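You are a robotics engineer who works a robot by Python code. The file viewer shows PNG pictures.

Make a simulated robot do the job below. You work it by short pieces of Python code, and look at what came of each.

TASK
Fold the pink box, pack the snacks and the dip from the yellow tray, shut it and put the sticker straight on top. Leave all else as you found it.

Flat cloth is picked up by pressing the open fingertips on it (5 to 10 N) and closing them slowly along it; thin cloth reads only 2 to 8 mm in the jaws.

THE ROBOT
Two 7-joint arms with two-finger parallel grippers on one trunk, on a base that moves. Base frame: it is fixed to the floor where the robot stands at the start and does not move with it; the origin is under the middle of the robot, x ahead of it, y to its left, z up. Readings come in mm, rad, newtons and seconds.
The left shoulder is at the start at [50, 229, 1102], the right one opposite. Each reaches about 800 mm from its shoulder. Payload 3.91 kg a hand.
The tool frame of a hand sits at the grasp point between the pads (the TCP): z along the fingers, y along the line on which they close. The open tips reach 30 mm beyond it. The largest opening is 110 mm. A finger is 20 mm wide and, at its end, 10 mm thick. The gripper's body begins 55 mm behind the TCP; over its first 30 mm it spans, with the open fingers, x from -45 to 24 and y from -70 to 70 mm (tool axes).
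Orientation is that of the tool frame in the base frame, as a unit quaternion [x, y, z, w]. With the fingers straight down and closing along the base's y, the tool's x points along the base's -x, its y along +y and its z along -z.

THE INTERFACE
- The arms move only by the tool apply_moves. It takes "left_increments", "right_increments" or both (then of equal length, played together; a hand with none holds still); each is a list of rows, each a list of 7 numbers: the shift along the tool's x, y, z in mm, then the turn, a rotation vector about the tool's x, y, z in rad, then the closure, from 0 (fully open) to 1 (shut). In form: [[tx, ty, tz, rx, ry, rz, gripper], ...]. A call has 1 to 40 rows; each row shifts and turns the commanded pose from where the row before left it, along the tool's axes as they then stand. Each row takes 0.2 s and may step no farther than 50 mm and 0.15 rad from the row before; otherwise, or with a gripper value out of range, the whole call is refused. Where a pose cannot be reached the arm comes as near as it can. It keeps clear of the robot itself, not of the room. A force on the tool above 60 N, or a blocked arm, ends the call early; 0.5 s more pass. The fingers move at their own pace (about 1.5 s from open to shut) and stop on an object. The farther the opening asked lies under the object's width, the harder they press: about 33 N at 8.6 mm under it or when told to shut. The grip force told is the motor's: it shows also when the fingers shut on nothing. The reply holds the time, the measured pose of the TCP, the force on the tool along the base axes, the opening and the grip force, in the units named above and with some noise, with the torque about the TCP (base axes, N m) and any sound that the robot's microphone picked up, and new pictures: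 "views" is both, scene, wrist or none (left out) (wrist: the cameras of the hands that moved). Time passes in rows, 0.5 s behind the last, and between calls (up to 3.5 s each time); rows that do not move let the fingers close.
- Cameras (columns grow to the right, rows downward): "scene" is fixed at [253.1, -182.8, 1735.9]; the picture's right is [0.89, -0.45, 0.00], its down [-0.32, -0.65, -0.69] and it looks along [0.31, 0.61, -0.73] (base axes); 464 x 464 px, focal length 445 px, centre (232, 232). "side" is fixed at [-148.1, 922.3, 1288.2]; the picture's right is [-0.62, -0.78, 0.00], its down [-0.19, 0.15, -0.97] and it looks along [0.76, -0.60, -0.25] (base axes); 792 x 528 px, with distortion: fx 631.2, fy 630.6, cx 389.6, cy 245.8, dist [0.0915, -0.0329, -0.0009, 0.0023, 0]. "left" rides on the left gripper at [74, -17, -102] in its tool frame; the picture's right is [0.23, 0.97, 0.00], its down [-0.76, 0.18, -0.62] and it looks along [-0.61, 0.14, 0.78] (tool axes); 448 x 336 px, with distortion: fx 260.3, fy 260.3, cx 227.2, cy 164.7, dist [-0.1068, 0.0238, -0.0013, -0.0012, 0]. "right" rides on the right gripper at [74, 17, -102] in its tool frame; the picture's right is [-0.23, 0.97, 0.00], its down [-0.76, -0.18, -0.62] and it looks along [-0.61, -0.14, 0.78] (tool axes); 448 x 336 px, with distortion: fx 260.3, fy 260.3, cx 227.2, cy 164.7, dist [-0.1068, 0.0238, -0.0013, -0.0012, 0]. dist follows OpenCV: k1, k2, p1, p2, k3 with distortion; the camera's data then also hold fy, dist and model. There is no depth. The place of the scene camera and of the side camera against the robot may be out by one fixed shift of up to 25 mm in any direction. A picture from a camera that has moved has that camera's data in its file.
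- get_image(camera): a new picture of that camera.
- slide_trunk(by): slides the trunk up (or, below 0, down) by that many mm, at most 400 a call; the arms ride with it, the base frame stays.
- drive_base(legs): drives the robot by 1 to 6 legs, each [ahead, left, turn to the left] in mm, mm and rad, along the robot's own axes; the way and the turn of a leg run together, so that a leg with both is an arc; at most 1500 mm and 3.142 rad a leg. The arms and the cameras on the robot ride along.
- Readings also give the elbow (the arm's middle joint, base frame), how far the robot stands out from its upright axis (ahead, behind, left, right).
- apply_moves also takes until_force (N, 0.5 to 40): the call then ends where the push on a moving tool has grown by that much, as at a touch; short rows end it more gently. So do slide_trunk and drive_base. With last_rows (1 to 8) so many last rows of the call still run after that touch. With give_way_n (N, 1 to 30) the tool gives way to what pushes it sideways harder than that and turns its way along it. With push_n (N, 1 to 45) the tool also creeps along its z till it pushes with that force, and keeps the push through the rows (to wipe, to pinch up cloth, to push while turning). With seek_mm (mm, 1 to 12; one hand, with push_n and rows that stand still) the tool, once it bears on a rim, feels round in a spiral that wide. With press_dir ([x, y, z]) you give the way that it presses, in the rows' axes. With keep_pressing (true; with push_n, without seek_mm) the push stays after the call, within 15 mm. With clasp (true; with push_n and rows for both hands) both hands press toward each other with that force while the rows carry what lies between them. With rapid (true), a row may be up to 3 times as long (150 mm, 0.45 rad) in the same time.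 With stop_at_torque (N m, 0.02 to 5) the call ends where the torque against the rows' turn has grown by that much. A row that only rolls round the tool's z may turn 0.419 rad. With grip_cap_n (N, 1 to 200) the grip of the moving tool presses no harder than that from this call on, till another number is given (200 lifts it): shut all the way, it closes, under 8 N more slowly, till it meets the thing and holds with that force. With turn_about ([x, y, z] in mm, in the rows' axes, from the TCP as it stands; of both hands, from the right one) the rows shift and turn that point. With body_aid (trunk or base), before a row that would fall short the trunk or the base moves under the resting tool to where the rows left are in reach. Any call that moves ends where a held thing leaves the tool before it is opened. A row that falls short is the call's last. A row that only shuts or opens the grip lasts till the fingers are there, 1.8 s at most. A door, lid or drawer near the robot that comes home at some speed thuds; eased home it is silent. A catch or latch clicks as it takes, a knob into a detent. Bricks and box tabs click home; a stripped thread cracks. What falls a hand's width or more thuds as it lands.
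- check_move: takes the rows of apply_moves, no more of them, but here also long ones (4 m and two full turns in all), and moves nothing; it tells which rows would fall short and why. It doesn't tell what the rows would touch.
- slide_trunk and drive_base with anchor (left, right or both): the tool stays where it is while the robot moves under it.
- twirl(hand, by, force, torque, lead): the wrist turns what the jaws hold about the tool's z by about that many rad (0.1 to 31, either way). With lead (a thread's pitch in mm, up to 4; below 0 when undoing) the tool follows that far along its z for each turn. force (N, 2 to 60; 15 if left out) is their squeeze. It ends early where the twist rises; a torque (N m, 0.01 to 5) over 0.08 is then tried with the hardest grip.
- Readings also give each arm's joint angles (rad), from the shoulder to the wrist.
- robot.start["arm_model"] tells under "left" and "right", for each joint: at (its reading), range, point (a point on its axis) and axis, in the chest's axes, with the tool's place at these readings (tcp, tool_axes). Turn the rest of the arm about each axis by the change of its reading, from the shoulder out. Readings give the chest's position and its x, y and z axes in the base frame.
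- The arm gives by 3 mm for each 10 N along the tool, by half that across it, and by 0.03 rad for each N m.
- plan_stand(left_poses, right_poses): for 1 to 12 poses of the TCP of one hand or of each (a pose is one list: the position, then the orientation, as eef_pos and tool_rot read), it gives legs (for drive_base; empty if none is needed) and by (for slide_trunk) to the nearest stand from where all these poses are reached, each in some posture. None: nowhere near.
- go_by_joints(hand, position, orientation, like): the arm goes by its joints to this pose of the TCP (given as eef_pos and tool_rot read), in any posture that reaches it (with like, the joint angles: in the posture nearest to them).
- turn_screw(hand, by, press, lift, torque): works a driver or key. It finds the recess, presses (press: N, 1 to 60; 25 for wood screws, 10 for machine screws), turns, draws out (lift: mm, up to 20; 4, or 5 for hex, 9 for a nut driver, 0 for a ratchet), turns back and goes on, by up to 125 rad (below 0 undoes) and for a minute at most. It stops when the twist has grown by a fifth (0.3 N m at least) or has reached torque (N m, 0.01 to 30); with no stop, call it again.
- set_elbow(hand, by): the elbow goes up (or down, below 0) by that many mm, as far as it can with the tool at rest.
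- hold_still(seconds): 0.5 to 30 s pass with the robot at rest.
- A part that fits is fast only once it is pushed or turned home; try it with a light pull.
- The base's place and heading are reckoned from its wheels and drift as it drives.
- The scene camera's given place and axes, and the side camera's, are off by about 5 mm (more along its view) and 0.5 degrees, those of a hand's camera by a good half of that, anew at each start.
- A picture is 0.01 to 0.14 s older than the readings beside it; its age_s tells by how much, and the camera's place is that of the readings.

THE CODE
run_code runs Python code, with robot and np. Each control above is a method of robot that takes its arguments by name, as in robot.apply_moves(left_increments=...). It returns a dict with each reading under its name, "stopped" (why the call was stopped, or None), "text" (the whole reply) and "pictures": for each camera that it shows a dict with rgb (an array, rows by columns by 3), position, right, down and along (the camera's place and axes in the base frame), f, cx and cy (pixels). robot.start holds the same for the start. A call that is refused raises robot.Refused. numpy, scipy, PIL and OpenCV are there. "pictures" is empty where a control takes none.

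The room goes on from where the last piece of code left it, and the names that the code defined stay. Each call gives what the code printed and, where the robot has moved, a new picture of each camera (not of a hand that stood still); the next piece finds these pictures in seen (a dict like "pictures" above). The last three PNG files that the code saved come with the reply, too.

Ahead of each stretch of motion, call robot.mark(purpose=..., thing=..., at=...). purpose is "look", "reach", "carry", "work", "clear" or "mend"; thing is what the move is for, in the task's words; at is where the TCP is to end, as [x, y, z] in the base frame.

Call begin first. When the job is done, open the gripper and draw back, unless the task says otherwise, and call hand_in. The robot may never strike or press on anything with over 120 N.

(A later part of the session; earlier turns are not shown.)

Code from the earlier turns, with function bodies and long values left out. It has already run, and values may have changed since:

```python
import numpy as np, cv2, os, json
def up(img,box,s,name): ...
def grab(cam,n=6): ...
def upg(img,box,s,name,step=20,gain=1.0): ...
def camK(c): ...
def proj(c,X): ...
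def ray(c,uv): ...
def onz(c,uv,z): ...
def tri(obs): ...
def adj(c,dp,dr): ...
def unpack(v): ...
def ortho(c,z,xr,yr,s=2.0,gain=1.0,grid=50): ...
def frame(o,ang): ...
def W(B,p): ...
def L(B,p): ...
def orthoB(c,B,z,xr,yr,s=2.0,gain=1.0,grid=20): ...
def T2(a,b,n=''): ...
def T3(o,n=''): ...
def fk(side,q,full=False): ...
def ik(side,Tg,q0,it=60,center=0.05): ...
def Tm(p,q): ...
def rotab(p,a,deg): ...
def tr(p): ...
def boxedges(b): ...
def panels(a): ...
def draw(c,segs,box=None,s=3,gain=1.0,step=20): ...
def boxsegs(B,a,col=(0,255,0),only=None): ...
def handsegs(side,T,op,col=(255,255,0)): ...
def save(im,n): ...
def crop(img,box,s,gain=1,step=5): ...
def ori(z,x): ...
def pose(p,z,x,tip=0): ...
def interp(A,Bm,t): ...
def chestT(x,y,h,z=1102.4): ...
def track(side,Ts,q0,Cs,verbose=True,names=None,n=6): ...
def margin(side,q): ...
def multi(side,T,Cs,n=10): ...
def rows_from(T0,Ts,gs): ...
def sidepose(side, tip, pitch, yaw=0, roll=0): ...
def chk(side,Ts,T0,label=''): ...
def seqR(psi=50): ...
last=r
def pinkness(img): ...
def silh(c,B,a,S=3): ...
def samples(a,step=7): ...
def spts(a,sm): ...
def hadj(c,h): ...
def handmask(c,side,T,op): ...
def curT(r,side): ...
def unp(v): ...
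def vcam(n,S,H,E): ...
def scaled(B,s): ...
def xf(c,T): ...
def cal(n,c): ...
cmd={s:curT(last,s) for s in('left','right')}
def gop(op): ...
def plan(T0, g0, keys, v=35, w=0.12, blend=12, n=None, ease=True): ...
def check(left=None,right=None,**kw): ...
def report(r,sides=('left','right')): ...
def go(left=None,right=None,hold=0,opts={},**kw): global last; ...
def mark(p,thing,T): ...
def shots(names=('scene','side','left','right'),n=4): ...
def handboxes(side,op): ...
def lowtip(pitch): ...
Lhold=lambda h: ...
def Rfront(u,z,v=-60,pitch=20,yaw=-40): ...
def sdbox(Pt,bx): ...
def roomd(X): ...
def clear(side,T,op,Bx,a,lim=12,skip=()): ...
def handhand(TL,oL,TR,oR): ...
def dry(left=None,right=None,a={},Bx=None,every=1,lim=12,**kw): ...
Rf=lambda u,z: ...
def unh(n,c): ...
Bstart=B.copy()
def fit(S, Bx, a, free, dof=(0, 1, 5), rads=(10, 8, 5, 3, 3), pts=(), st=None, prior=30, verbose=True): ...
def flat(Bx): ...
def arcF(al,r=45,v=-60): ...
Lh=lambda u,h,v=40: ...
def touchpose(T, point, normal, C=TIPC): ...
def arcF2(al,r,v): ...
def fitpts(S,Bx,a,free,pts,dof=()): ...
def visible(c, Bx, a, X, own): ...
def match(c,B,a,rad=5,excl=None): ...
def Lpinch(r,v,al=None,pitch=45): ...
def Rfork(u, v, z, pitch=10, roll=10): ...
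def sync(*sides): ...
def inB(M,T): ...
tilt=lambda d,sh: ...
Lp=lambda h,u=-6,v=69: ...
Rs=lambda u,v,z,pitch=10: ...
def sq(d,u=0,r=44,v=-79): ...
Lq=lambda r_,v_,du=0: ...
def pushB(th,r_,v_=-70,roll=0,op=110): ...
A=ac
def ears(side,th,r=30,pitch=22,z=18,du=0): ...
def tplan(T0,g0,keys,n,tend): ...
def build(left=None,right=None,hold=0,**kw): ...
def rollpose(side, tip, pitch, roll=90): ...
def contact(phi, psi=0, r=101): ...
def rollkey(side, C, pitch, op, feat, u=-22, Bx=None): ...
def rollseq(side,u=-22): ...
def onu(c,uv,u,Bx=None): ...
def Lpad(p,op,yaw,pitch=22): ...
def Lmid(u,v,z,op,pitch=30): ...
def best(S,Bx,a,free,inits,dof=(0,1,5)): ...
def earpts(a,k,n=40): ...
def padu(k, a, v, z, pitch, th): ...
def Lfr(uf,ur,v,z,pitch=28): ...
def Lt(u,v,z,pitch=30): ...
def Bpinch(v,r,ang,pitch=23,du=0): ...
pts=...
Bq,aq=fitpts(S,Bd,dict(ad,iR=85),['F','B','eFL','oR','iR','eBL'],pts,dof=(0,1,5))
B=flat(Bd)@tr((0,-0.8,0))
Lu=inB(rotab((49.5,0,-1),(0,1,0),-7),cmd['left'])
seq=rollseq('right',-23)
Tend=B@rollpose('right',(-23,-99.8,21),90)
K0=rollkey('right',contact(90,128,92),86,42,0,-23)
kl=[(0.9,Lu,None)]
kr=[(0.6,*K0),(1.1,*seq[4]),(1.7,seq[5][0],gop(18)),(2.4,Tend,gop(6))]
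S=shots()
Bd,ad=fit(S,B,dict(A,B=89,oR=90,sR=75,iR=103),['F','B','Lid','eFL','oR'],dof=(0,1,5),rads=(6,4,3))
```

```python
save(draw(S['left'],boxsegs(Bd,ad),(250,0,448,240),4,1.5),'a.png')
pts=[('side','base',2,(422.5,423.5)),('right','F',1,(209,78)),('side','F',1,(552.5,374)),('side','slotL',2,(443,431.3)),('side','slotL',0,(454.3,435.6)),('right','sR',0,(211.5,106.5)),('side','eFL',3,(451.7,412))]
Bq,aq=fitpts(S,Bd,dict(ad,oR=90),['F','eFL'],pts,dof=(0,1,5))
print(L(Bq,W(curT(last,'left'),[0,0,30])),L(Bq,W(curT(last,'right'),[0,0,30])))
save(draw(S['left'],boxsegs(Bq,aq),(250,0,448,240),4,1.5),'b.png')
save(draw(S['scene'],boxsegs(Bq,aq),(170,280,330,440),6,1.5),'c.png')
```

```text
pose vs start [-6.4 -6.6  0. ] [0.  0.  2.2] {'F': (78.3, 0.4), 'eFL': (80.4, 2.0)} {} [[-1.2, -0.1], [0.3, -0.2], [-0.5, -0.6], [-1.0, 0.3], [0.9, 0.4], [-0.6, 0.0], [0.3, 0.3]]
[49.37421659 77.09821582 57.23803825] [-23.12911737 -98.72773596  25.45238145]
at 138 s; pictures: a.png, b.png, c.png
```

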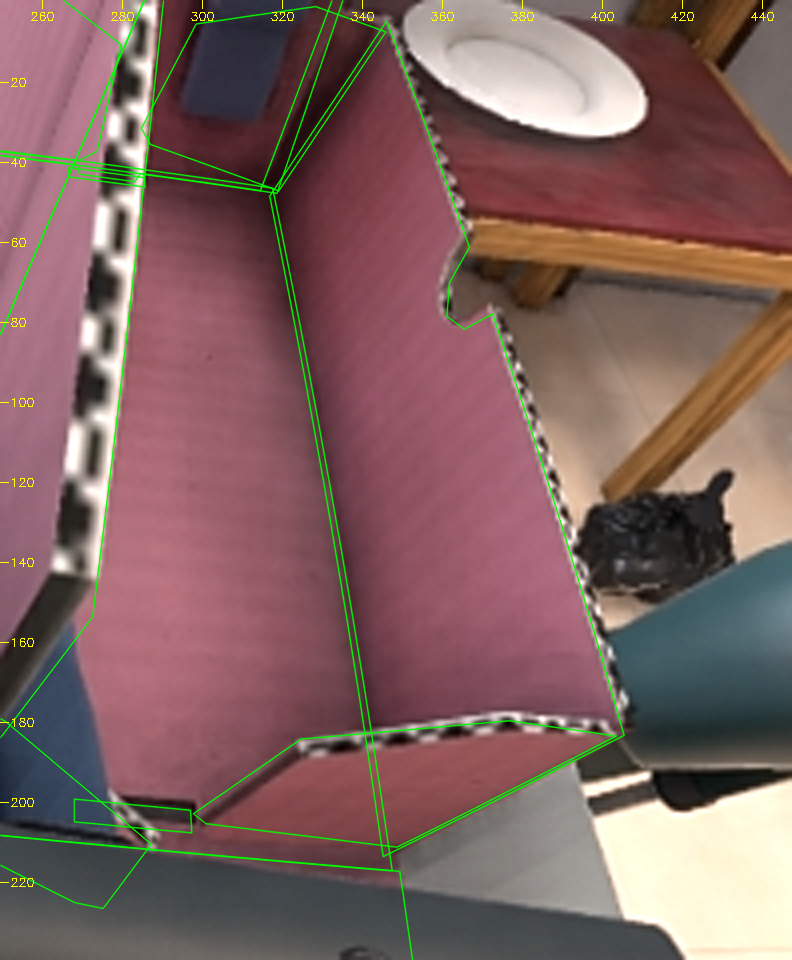

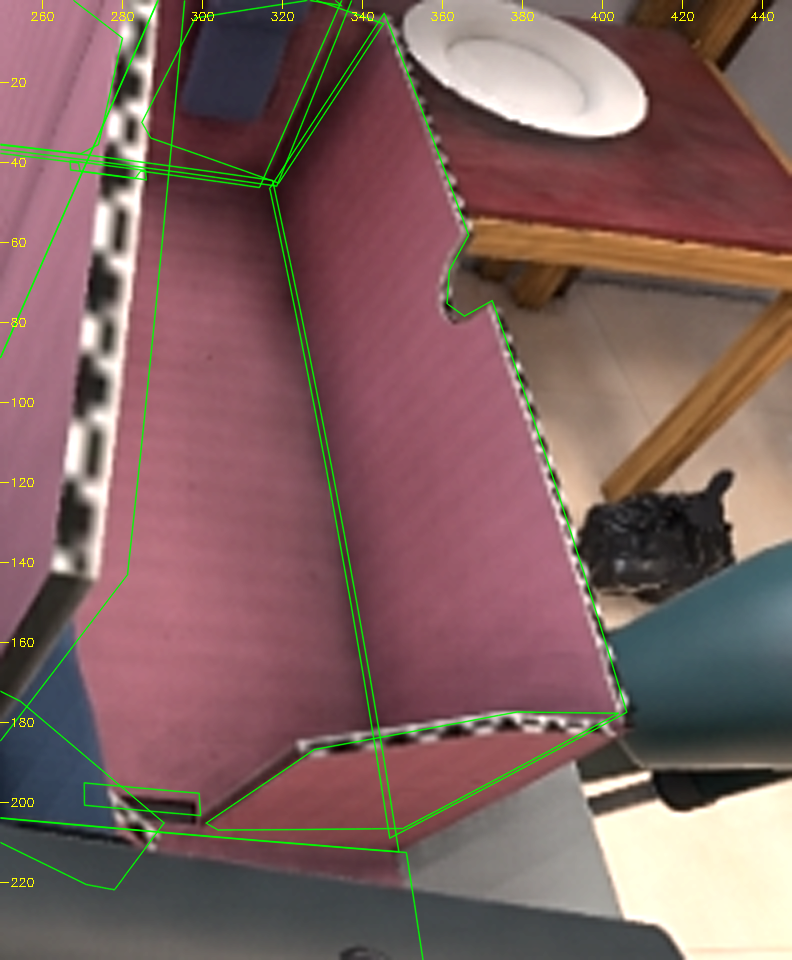

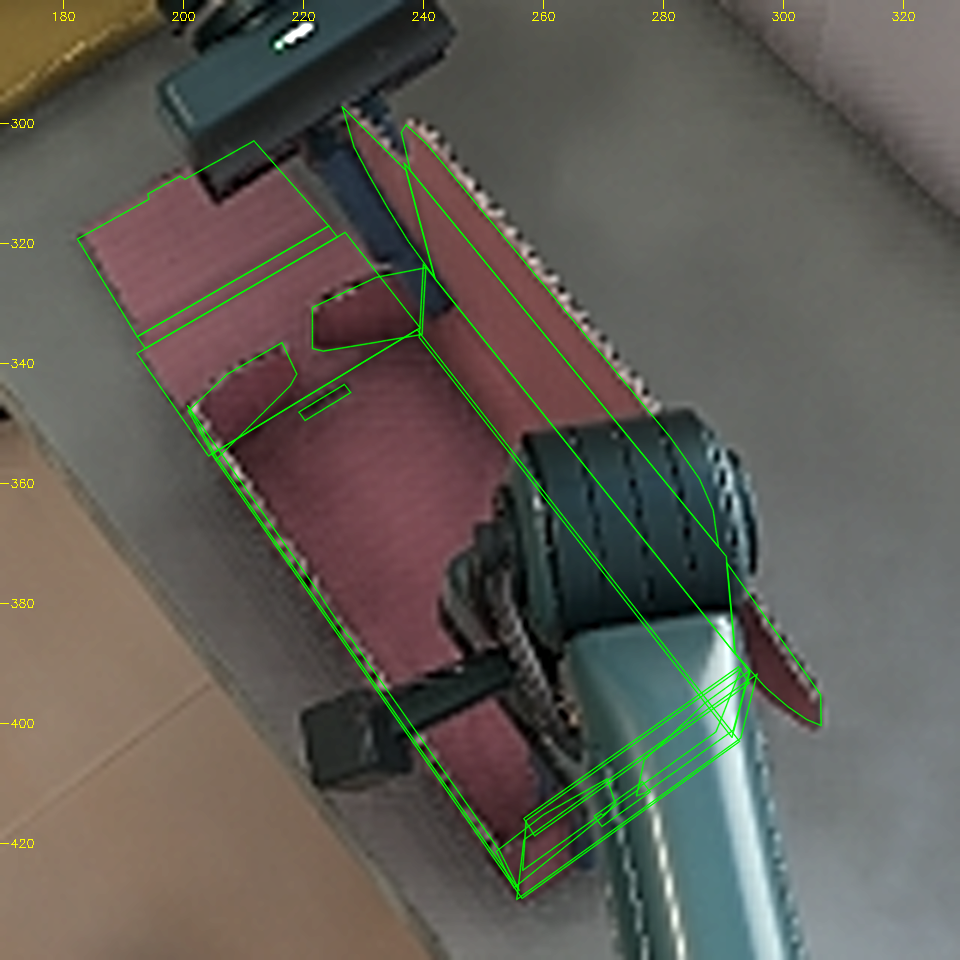

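```python
B=Bstart@tr((-6.0,-5.3,0))@rotab((0,0,0),(0,0,1),2.1); A.update(F=78,B=89,Lid=8,eFL=84,eBL=67,oR=90,sR=72,iR=106)
def Rpad(p,op,yaw,pitch=26,roll=0):
    y=np.radians(yaw); c=np.array(p,float)-op/2*np.array([np.cos(y),np.sin(y),0])-[0.5,2,0]
    return B@sidepose('left',c,pitch,yaw,roll),gop(op)
kl=[(0.4,cmd['left'],gop(16)),(1.1,*Rpad((57,88,68),66,-8,23,-3)),(1.8,*Rpad((57,92,62),110,-14,24)),(2.6,*Rpad((55,92,13),110,-14)),(2.95,*Rpad((50.5,92,9.5),110,-12)),(3.6,*Rpad((50.3,92,9.5),110,0))]
P=build(kl)
for T,g in list(zip(*P['left'])): 
    T=T.copy(); T[:3,3]+=B[:3,:3]@[0.5,2,0]
    print(L(B,W(T,[0,0,30])).round(0),round(110*(1-g)),clear('left',T,110*(1-g),B,A,7)[:5])
check(kl)
```

```text
[49. 74. 55.] 6 [(1.8, 'f+', 'B'), (2.3, 'f+2', 'wL'), (2.4, 'f+', 'wL'), (2.5, 'f+', 'Lid'), (2.5, 'f+2', 'B')]
[49. 74. 55.] 16 [(2.8, 'f+2', 'eBL'), (3.2, 'f+', 'eBL'), (5.9, 'body', 'wL'), (6.9, 'f+', 'B')]
[46. 77. 58.] 28 [(5.3, 'f+2', 'eBL'), (5.6, 'f+', 'eBL')]
[37. 83. 63.] 43 []
[28. 90. 67.] 59 []
[21. 95. 68.] 73 []
[ 13. 100.  67.] 90 []
[  7. 104.  65.] 104 []
[  4. 105.  62.] 110 []
[  3. 105.  53.] 110 [(6.6, 'f-', 'B'), (6.6, 'f-', 'Lid'), (6.7, 'f-', 'wL')]
[  2. 106.  38.] 110 [(5.8, 'f-', 'B')]
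[  2. 105.  22.] 110 [(5.8, 'f-', 'B')]
[  2. 105.  13.] 110 [(4.0, 'f+', 'oL'), (5.5, 'f-', 'B'), (6.9, 'f+', 'table'), (6.9, 'f-', 'table'), (7.0, 'f-', 'eBL')]
[ -1. 105.  10.] 110 [(3.0, 'f+', 'oL'), (3.1, 'f-', 'B'), (4.1, 'f+', 'table'), (4.2, 'f-', 'base'), (4.2, 'f-', 'table')]
[ -4. 103.  10.] 110 [(0.9, 'f-', 'B'), (1.8, 'f-', 'base'), (2.1, 'f-', 'eBL'), (3.4, 'f+', 'table'), (3.4, 'f-', 'table')]
[-5. 99. 10.] 110 [(0.9, 'f-', 'B'), (1.3, 'f-', 'base'), (1.4, 'f-', 'eBL'), (3.4, 'f+', 'table'), (3.4, 'f-', 'table')]
[-5. 94. 10.] 110 [(1.0, 'f-', 'eBL'), (1.1, 'f-', 'base'), (1.3, 'f-', 'B'), (3.4, 'f+', 'table'), (3.4, 'f-', 'oL')]
[-5. 92. 10.] 110 [(0.8, 'f-', 'eBL'), (1.0, 'f-', 'base'), (1.4, 'f-', 'B'), (3.4, 'f+', 'table'), (3.4, 'f-', 'oL')]
18 rows: every row is in reach
at 138 s; pictures: scene, side
```

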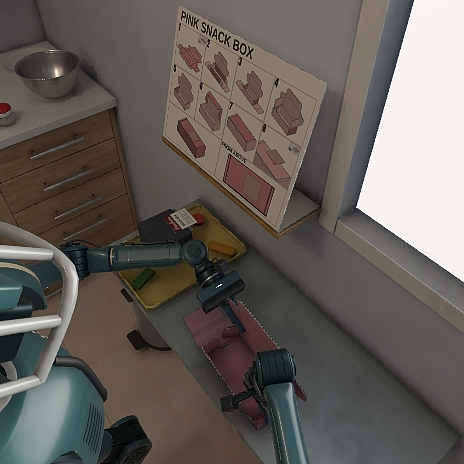

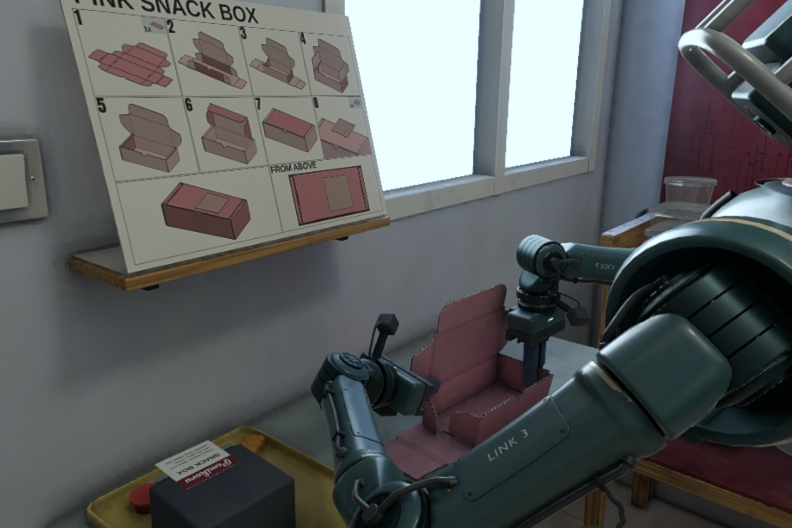

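```python
kl=kl[:3]+[(2.6,*Rpad((55,92,14),110,-14)),(3.0,*Rpad((51,92,11),110,-11))]
mark('reach','front wall of the pink box',kl[-1][1])
go(kl,None,hold=1)
report(last,['right'])
S=shots()
Bd,ad=fit(S,B,A,['F','B','Lid','eFL','eBL'],dof=(0,1,5),rads=(5,3,3))
T=curT(last,'left')
save(draw(S['left'],boxsegs(Bd,ad),None,2,1.4),'a.png')
print(L(Bd,W(T,[[10,55,30],[10,-55,30]])).round(1))
```

```text
left tip(box) [ -2.3 101.9  11.7] err [0.8 1.5 0.7] [ 0.    -0.006  0.005] F(box) [ 0.6 -0.7 -0.3] M [0.02, 0.0, 0.01] open 110.2 grip 0.1 q [ 0.63  0.73 -0.83  1.51  2.02 -1.2   1.71]
t 141.6 stopped: None ["left joints allow a turn about the tool's z of: [4.712, -1.396]"]
right tip(box) [ -23.2 -100.5   25.5] err [-0.7  1.5  4.5] [ 0.002 -0.002  0.002] F(box) [-0.9  0.9  8.5] M [-0.06, 0.06, -0.06] open 8.6 grip 20.8 q [ 1.08  0.57 -1.2   1.85 -1.95  1.76 -2.02]
t 141.6 stopped: None ["left joints allow a turn about the tool's z of: [4.712, -1.396]"]
pose vs start [-8.  -6.7  0. ] [0.  0.  1.9] {'F': (80.3, 0.1), 'B': (87.0, 0.3), 'Lid': (12.4, 0.4), 'eFL': (83.9, 0.5), 'eBL': (65.6, 0.5)} {'scene': (20, 0.51), 'side': (132, 0.74), 'left': (41, 0.79), 'right': (43, 0.22)} []
[[-55.6 108.9  20.4]
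 [ 52.5  88.8  21. ]]
at 142 s; pictures: scene, left, side, a.png
```

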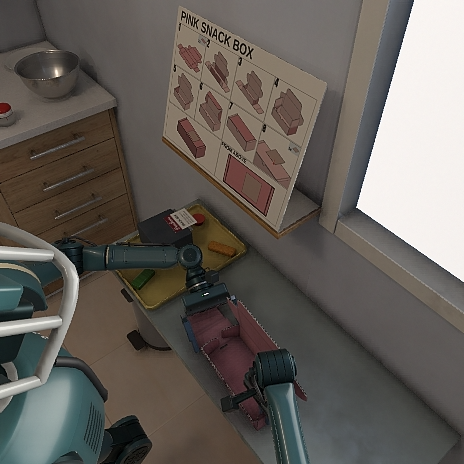

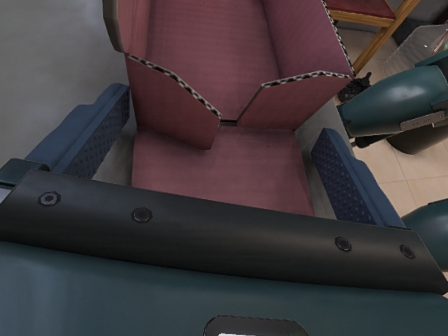

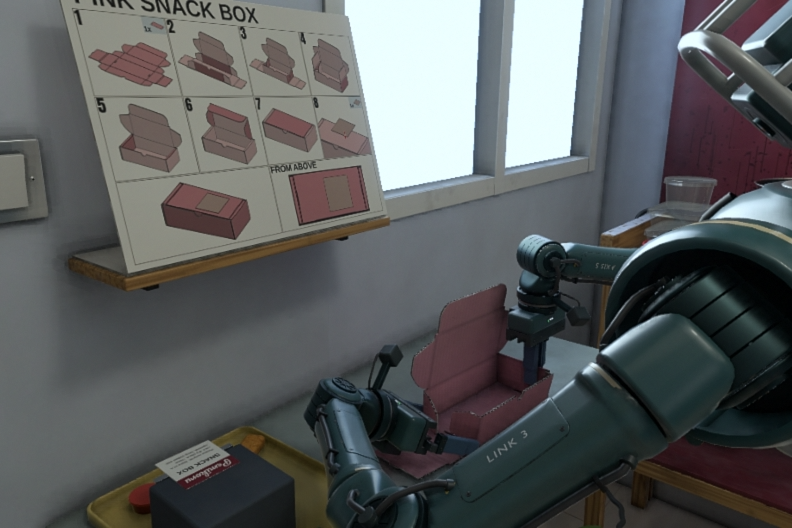

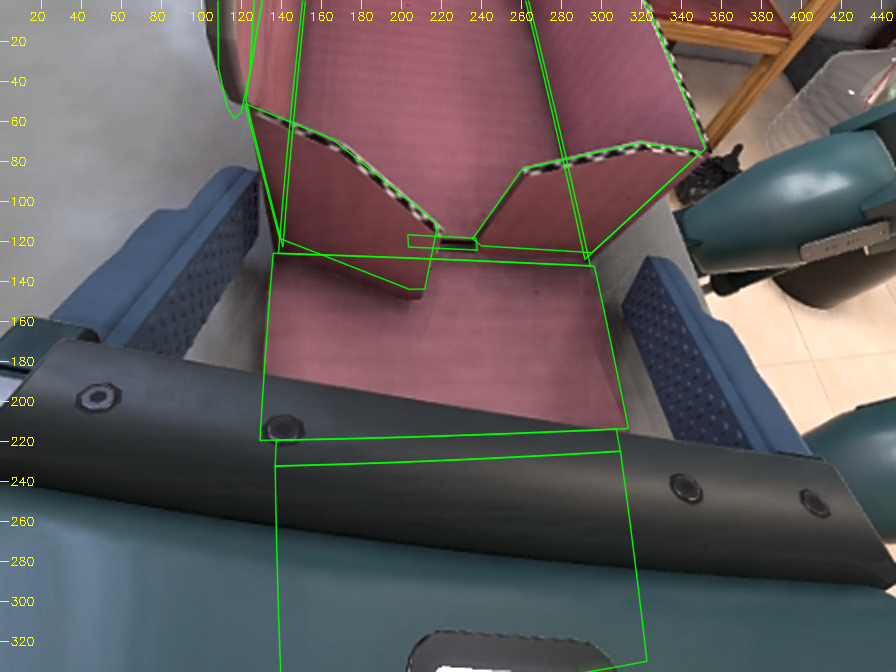

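```python
kl=[(0.8,*Rpad((50.2,92,11),110,0)),(1.7,*Rpad((49.8,92,11),103,0)),(2.1,Rpad((49.8,92,11),103,0)[0],gop(96))]
kr=[(0.8,cmd['right'],gop(6)),(1.3,cmd['right'],gop(9.5))]
mark('work','front and back walls of the pink box',kl[-1][1])
go(kl,kr,hold=4)
S=shots()
Bd,ad=fit(S,Bd,dict(ad,F=88,B=89),['F','B','Lid','eFL','eBL'],dof=(0,1,5),rads=(6,4,3))
save(draw(S['left'],boxsegs(Bd,ad),None,2,1.4),'a.png')
save(draw(S['right'],[],(185,60,265,130),12,1.2,step=10),'c.png')
```

```text
left tip(box) [-0.3 92.3 12.1] err [1.5 2.5 1.3] [ 0.006 -0.001  0.003] F(box) [-0.4  0.4  0.3] M [-0.02, -0.01, 0.05] open 99.7 grip 13.2 q [ 0.55  0.79 -0.82  1.68  1.94 -0.97  1.88]
right tip(box) [ -22.4 -102.    21.3] err [0.6 0.2 0.3] [ 0.002  0.006 -0.   ] F(box) [-0.3 -0.3 -0.3] M [0.0, 0.06, 0.03] open 9.7 grip 1.2 q [ 1.08  0.57 -1.2   1.84 -1.95  1.75 -2.03]
t 145.2 stopped: None ["left joints allow a turn about the tool's z of: [4.887, -1.222]", "right joints allow a turn about the tool's z of: [5.061, -1.047]"]
pose vs start [-8.7 -7.3  0. ] [0.  0.  1.7] {'F': (92.9, 0.2), 'B': (90.3, 0.4), 'Lid': (9.1, 0.6), 'eFL': (84.8, 0.6), 'eBL': (65.0, 0.5)} {'scene': (25, 0.19), 'side': (107, 0.4), 'left': (26, 0.55), 'right': (34, 0.55)} []
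at 145 s; pictures: scene, right, left, side, a.png, c.png
```

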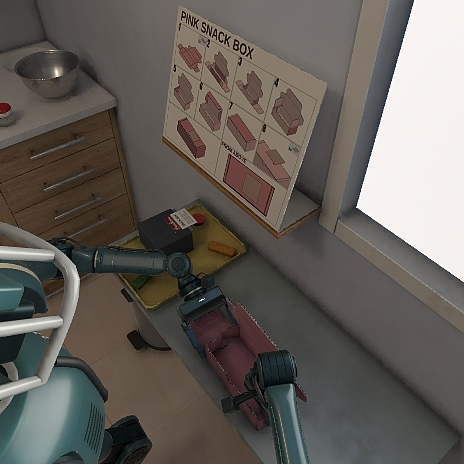

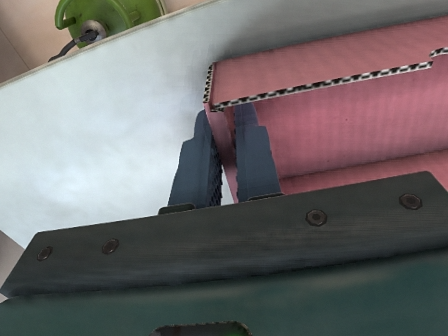

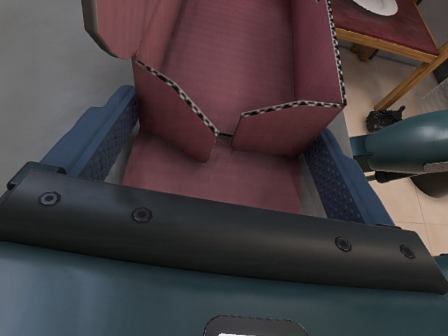

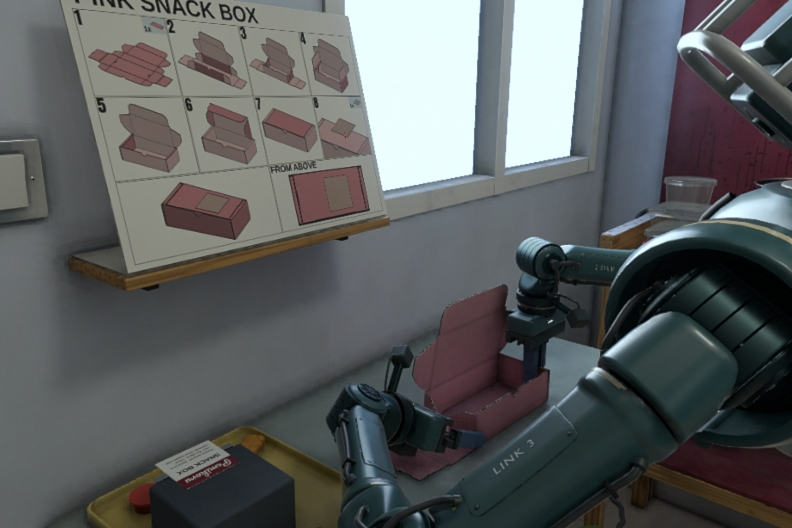

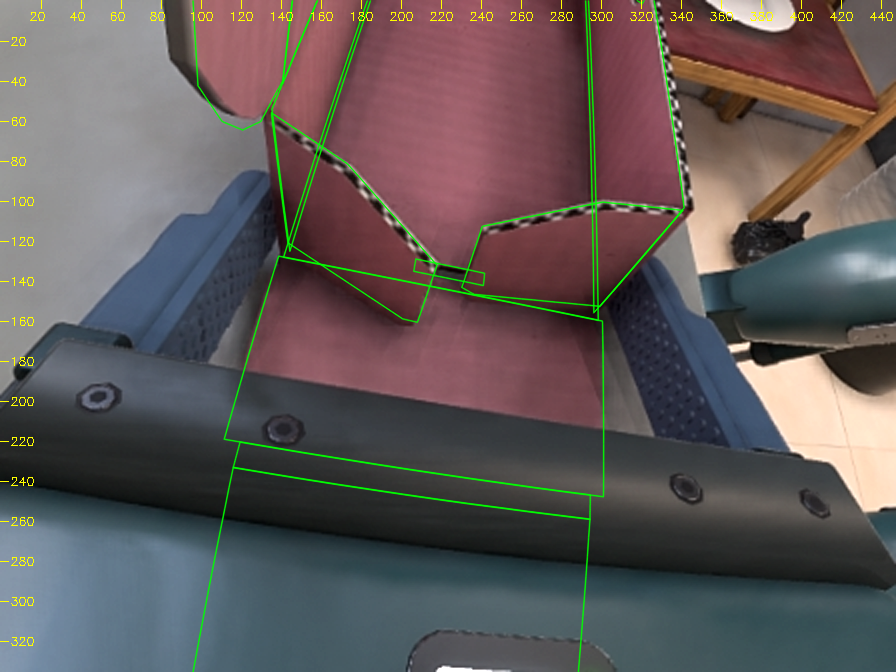

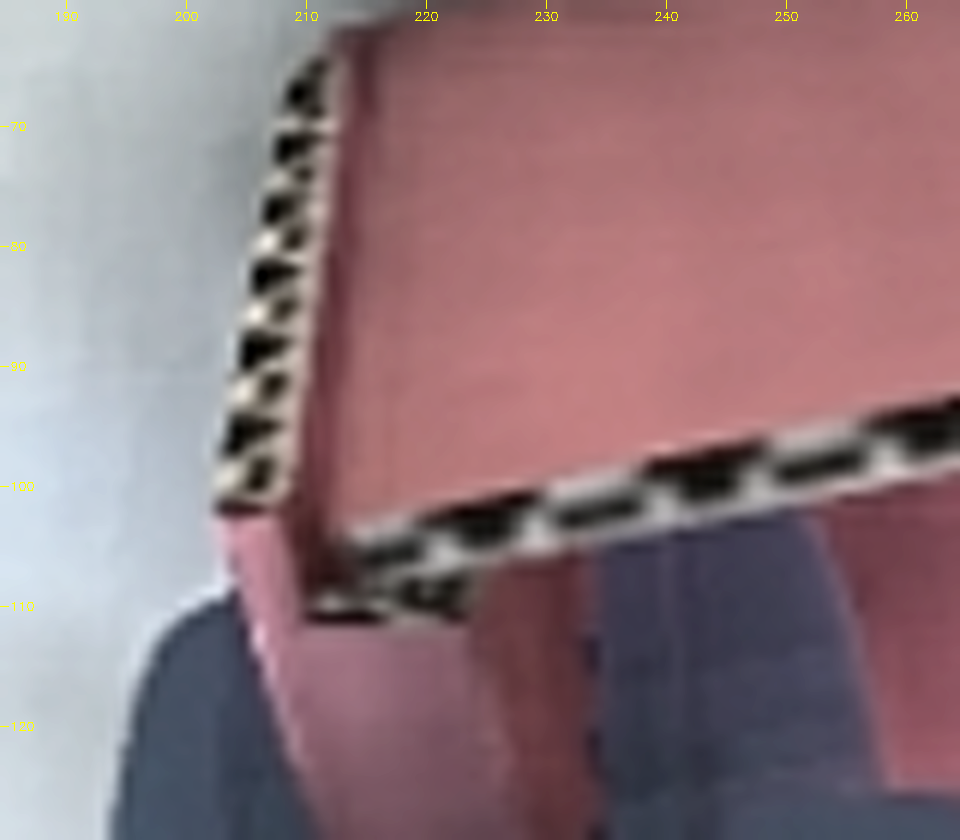

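```python
Rp=cmd['right'].copy(); R1=Rp.copy(); R1[2,3]-=4; R2=Rp.copy(); R2[2,3]-=14
mark('work','tab of the right side wall',R2)
go(None,[(0.6,R1,gop(3)),(2.0,R2,gop(3))],hold=3,opts=dict(grip_cap_n=10))
print(last['text'][-300:])
S=shots(('right','left'))
save(draw(S['right'],[],(185,60,265,150),11,1.2,step=10),'c.png')
```

```text
right tip(box) [ -21.4 -101.8   17.3] err [ 1.3  0.6 10.3] [ 0.    -0.002  0.002] F(box) [-0.5 -3.5 20.1] M [-0.1, 0.01, -0.04] open 8.8 grip 18.8 q [ 1.07  0.57 -1.21  1.83 -1.96  1.74 -2.04]
t 148.2 stopped: None ["right joints allow a turn about the tool's z of: [5.236, -1.047]"]
a turn about the tool's z of: [5.236, -1.047]
trunk travel left (down, up): [-322.0, 181.0]
robot x, y, heading: [28.1, 195.0, 0.094]
stands out: [504.0, 295.0, 514.0, 446.0]
chest position: [28.5, 193.1, 1100.1]
chest axes: [[0.9957, 0.0928, 0.0014], [-0.0928, 0.9957, -0.0001], [-0.0014, 0.0, 1.0]]
at 148 s; pictures: scene, right, side, c.png
```

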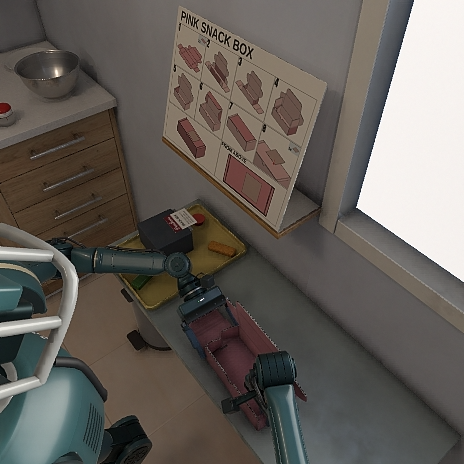

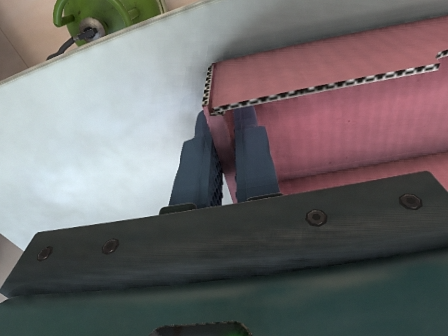

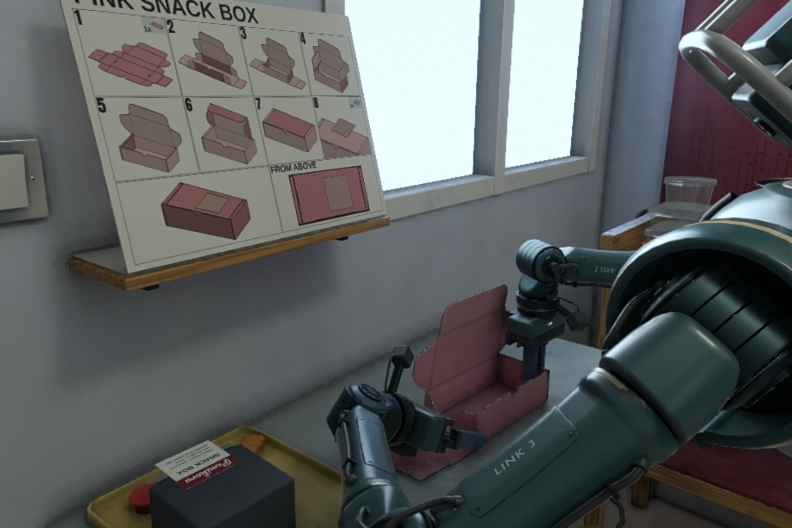

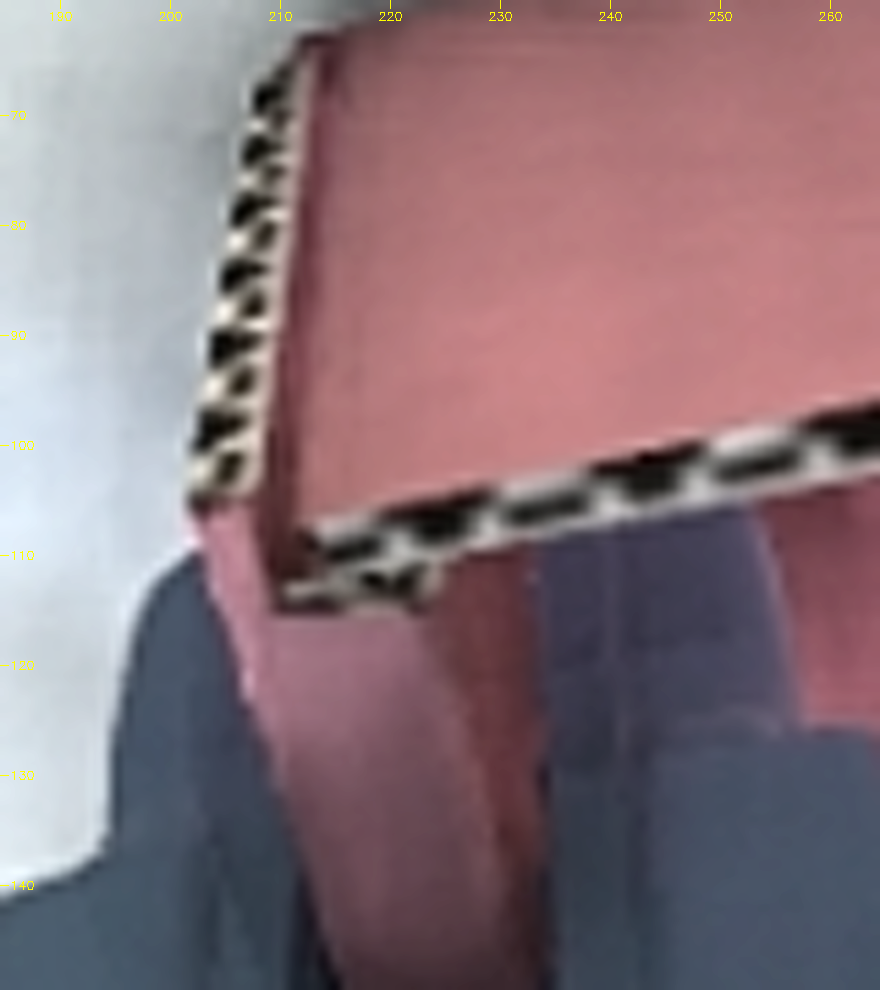

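```python
R3=cmd['right'].copy(); R3[2,3]-=12
mark('work','tab of the right side wall',R3)
go(None,[(1.8,R3,gop(3))],hold=3)
print(last['right_mean force'])
S=shots(('right','left'))
save(draw(S['right'],[],(185,60,265,150),11,1.2,step=10),'c.png')
```

```text
right tip(box) [ -20.7 -102.5    5.9] err [ 2.   0.  10.9] [ 0.    -0.004  0.002] F(box) [ 0.2 -2.  20.4] M [-0.07, 0.01, -0.02] open 8.8 grip 18.5 q [ 1.05  0.57 -1.23  1.82 -1.98  1.72 -2.04]
t 150.7 stopped: None ["right joints allow a turn about the tool's z of: [5.236, -1.047]"]
[-0.15, -1.75, 19.47]
at 151 s; pictures: scene, right, side, c.png
```

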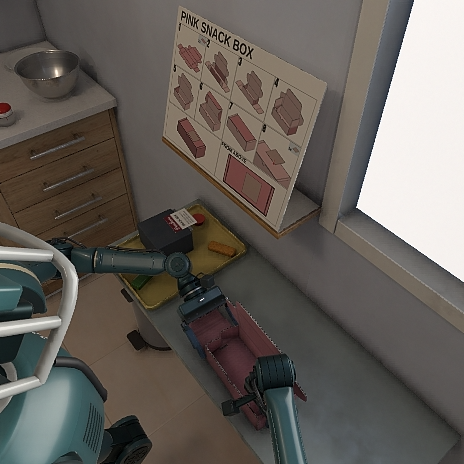

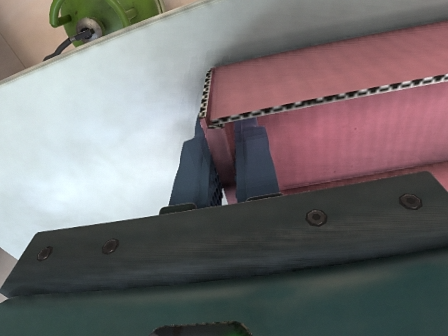

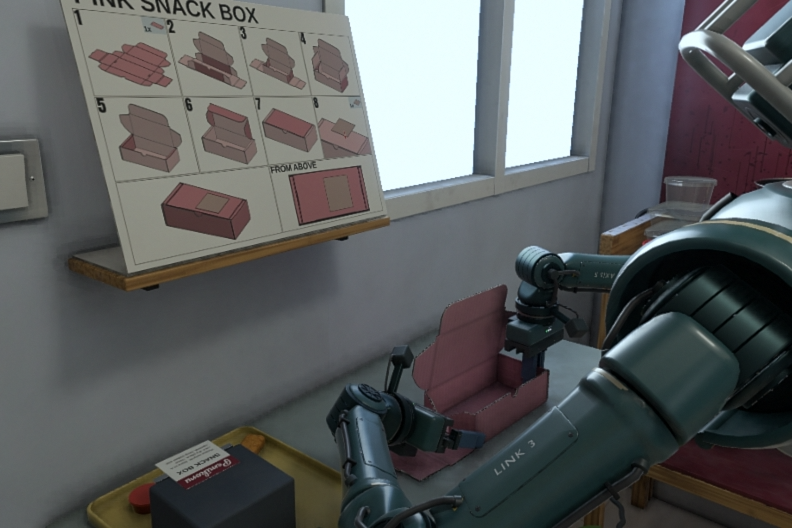

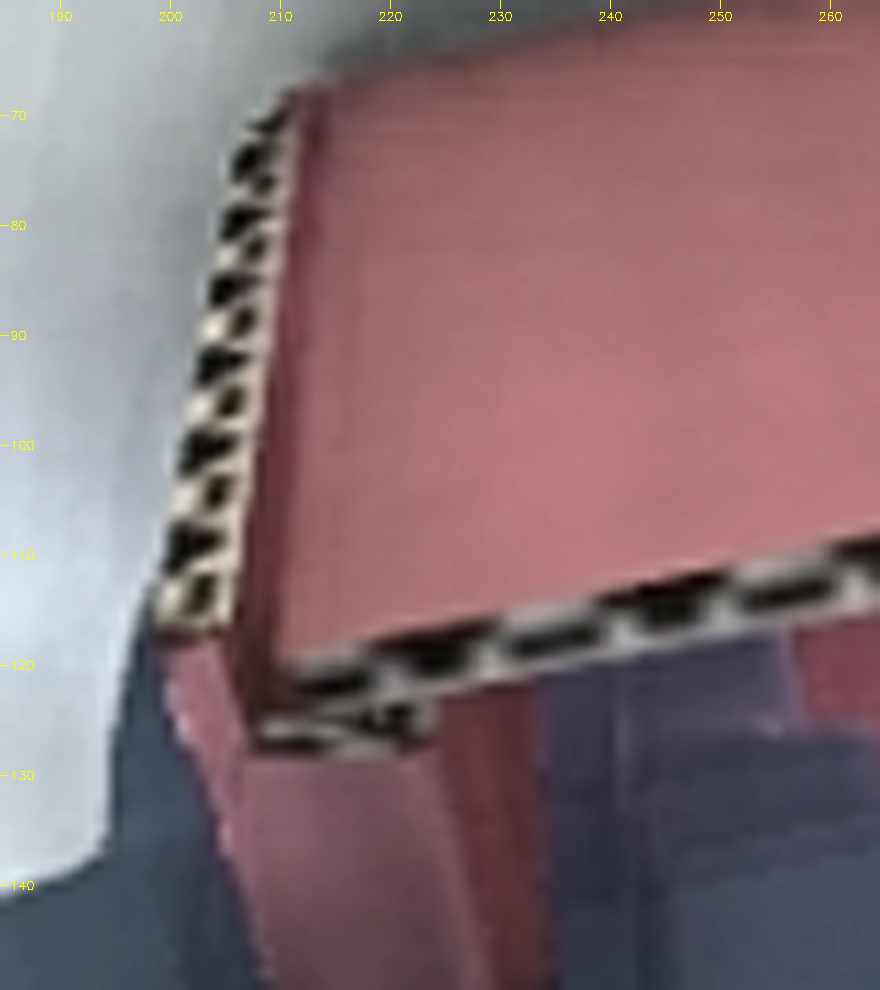

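```python
S=shots(n=12)
Bd,ad=fit(S,Bd,ad,['F','B','Lid','eFL','eBL'],dof=(0,1,5),rads=(4,3))
save(draw(S['side'],[],(485,345,555,400),16,2.2,step=10),'a.png')
save(draw(S['right'],[],(195,110,275,210),10,1.4,step=10),'b.png')
c=S['right']
for uv,u in[((207.5,128.5),-47),((223,127.5),-47),((199,118),-51),((205,117.3),-51),((209.5,122),-50)]: print(uv,onu(c,uv,u,Bd).round(1))
print(L(Bd,W(curT(last,'right'),[[0,4.4,30],[0,-4.4,30]])).round(1))
```

```text
pose vs start [-7.8 -5.9  0. ] [0.  0.  2.1] {'F': (93.6, 0.2), 'B': (87.8, 0.3), 'Lid': (12.8, 0.4), 'eFL': (84.2, 0.5), 'eBL': (65.4, 0.5)} {'scene': (24, 0.4), 'side': (88, 0.5), 'left': (29, 0.42), 'right': (32, 0.44)} []
(207.5, 128.5) [ -47.  -102.2   60.4]
(223, 127.5) [-47.  -96.6  61.7]
(199, 118) [ -51.  -104.2   59.1]
(205, 117.3) [ -51.  -102.    59.5]
(209.5, 122) [ -50.  -100.6   61.6]
[[ -19.   -97.5    5.9]
 [ -18.9 -106.3    5.9]]
at 151 s; pictures: a.png, b.png
```

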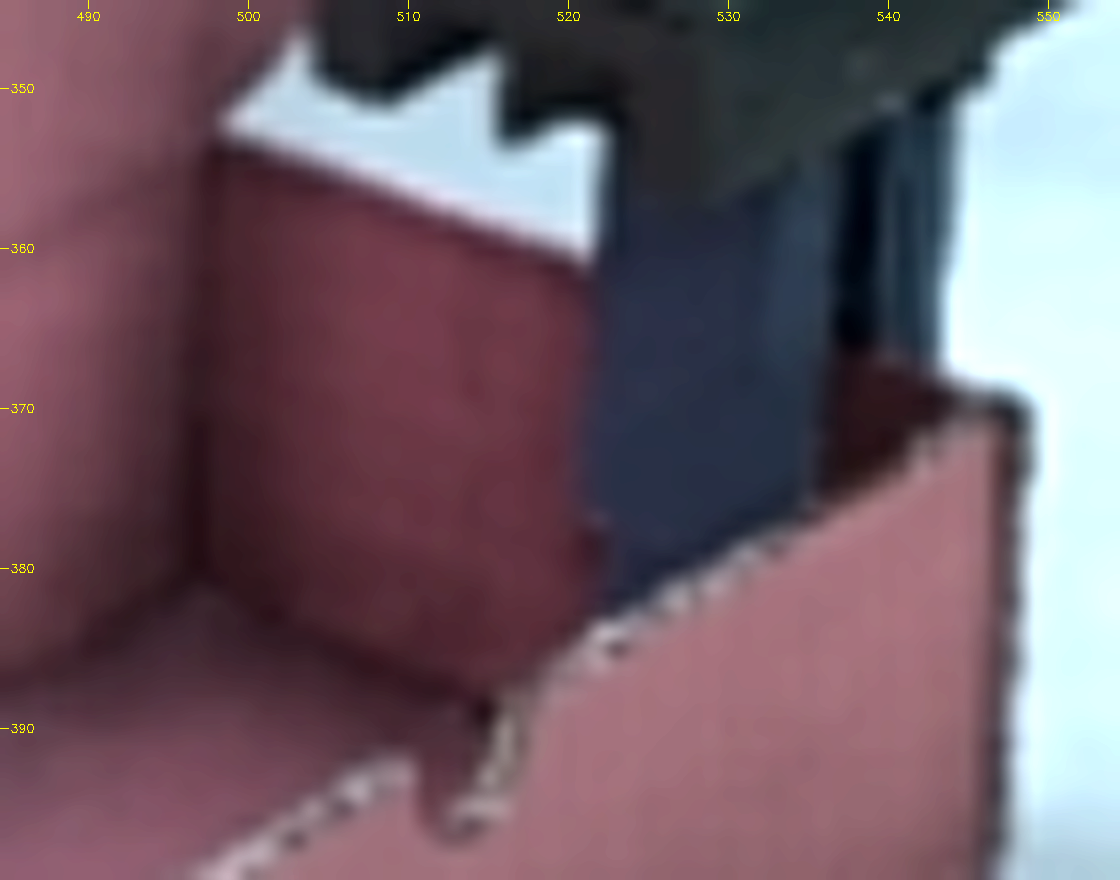

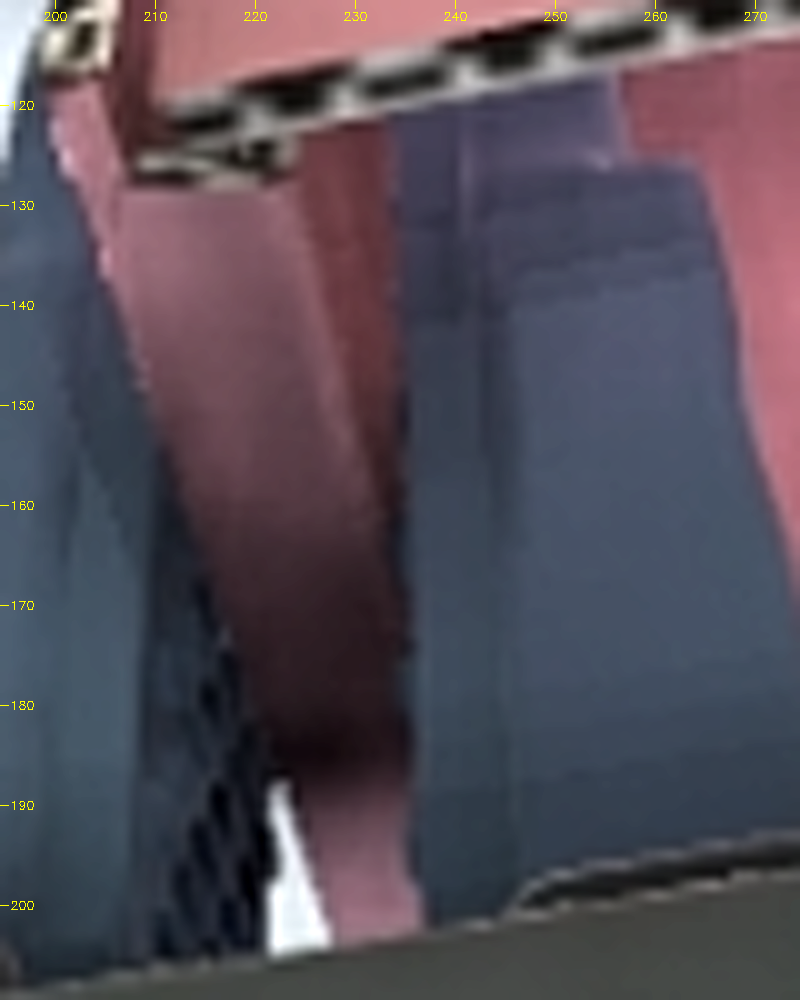

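```python
R4=cmd['right'].copy(); R4[2,3]-=11
mark('work','tab of the right side wall',R4)
go([(0.5,cmd['left'],gop(102.5)),(2.2,cmd['left'],gop(102.5))],[(0.5,cmd['right'],1.0),(2.2,R4,1.0)],hold=3,opts=dict(grip_cap_n=200))
print(last['right_mean force'])
S=shots(('right','left','side'))
save(draw(S['right'],[],(185,60,265,150),11,1.2,step=10),'c.png')
```

```text
left tip(box) [-0.9 91.6 11.9] err [1.  1.8 1. ] [ 0.004 -0.006  0.001] F(box) [-0.4  0.6 -0.3] M [-0.02, -0.03, -0.02] open 102.7 grip 0.0 q [ 0.55  0.79 -0.82  1.67  1.94 -0.96  1.87]
right tip(box) [ -20.8 -102.4    3. ] err [ 1.8  0.1 19. ] [-0.002 -0.006  0.004] F(box) [-3.1 -3.7 35. ] M [-0.13, 0.05, -0.02] open 8.4 grip 32.4 q [ 1.05  0.56 -1.23  1.82 -1.99  1.71 -2.05]
t 154.7 stopped: None ["left joints allow a turn about the tool's z of: [4.887, -1.222]", "right joints allow a turn about the tool's z of: [5.236, -1.047]"]
[-2.7, -4.54, 35.19]
at 155 s; pictures: scene, right, left, side, c.png
```

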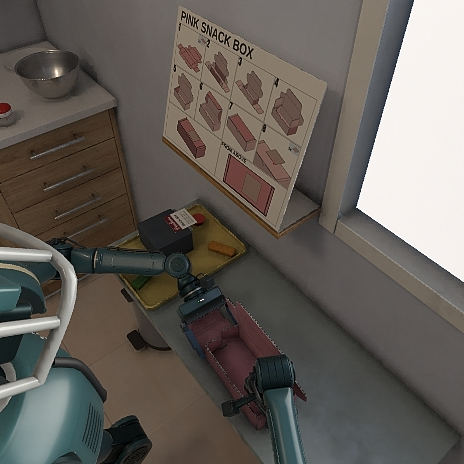

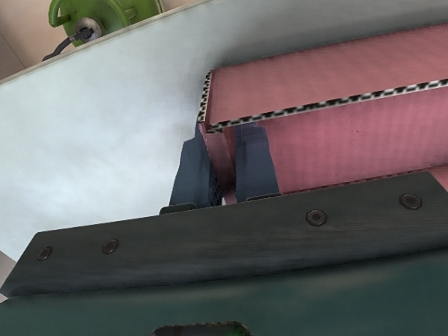

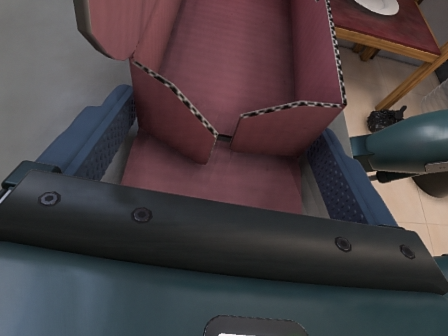

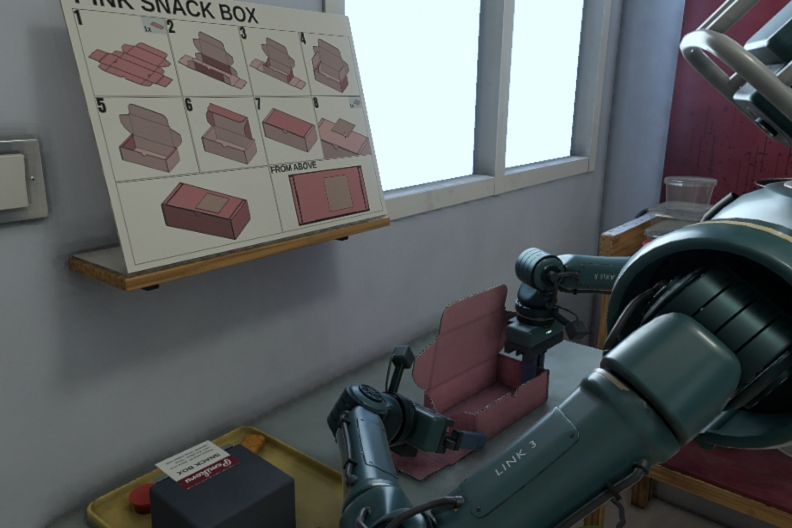

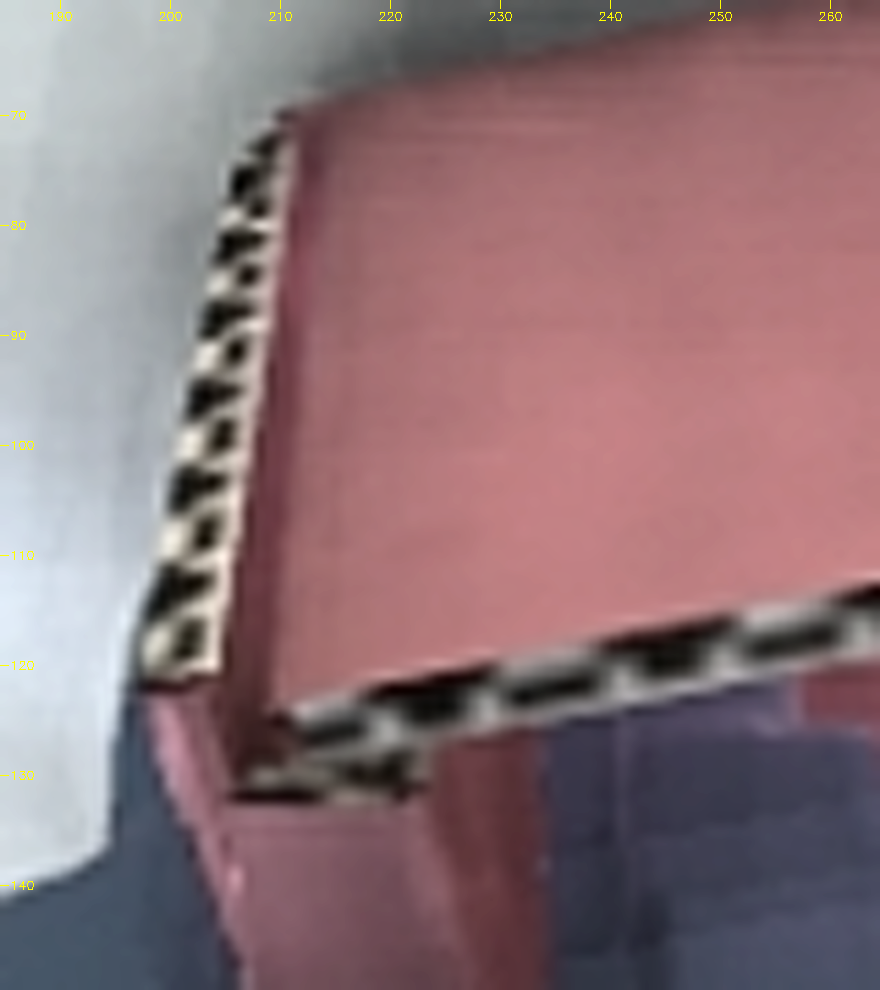

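```python
print(repr(robot.get_image(camera='right')['text'])[:600])
Rc=curT(last,'right'); Ra=cmd['right'].copy(); Ra[2,3]=Rc[2,3]+1; Rb=Ra.copy(); Rb[2,3]+=22; Rb[:3,3]+=B[:3,1]*2.5
mark('work','tab of the right side wall',Rb)
go(None,[(0.6,Ra,1.0),(1.1,Ra,gop(13)),(1.9,Rb,gop(15))],hold=2)
S=shots(n=8)
save(draw(S['right'],[],(185,60,265,150),11,1.2,step=10),'c.png')
save(draw(S['side'],[],(485,345,555,400),16,2.2,step=10),'a.png')
```

```text
'taken'
right tip(box) [-21.4 -98.5  25.8] err [ 1.4  1.5 -0.2] [-0.002  0.004 -0.   ] F(box) [-0.2 -0.3  0.3] M [-0.02, 0.02, 0.0] open 14.6 grip 1.5 q [ 1.09  0.56 -1.21  1.84 -1.94  1.76 -2.02]
t 157.6 stopped: None ["right joints allow a turn about the tool's z of: [5.061, -1.047]"]
at 158 s; pictures: scene, right, side, c.png, a.png
```

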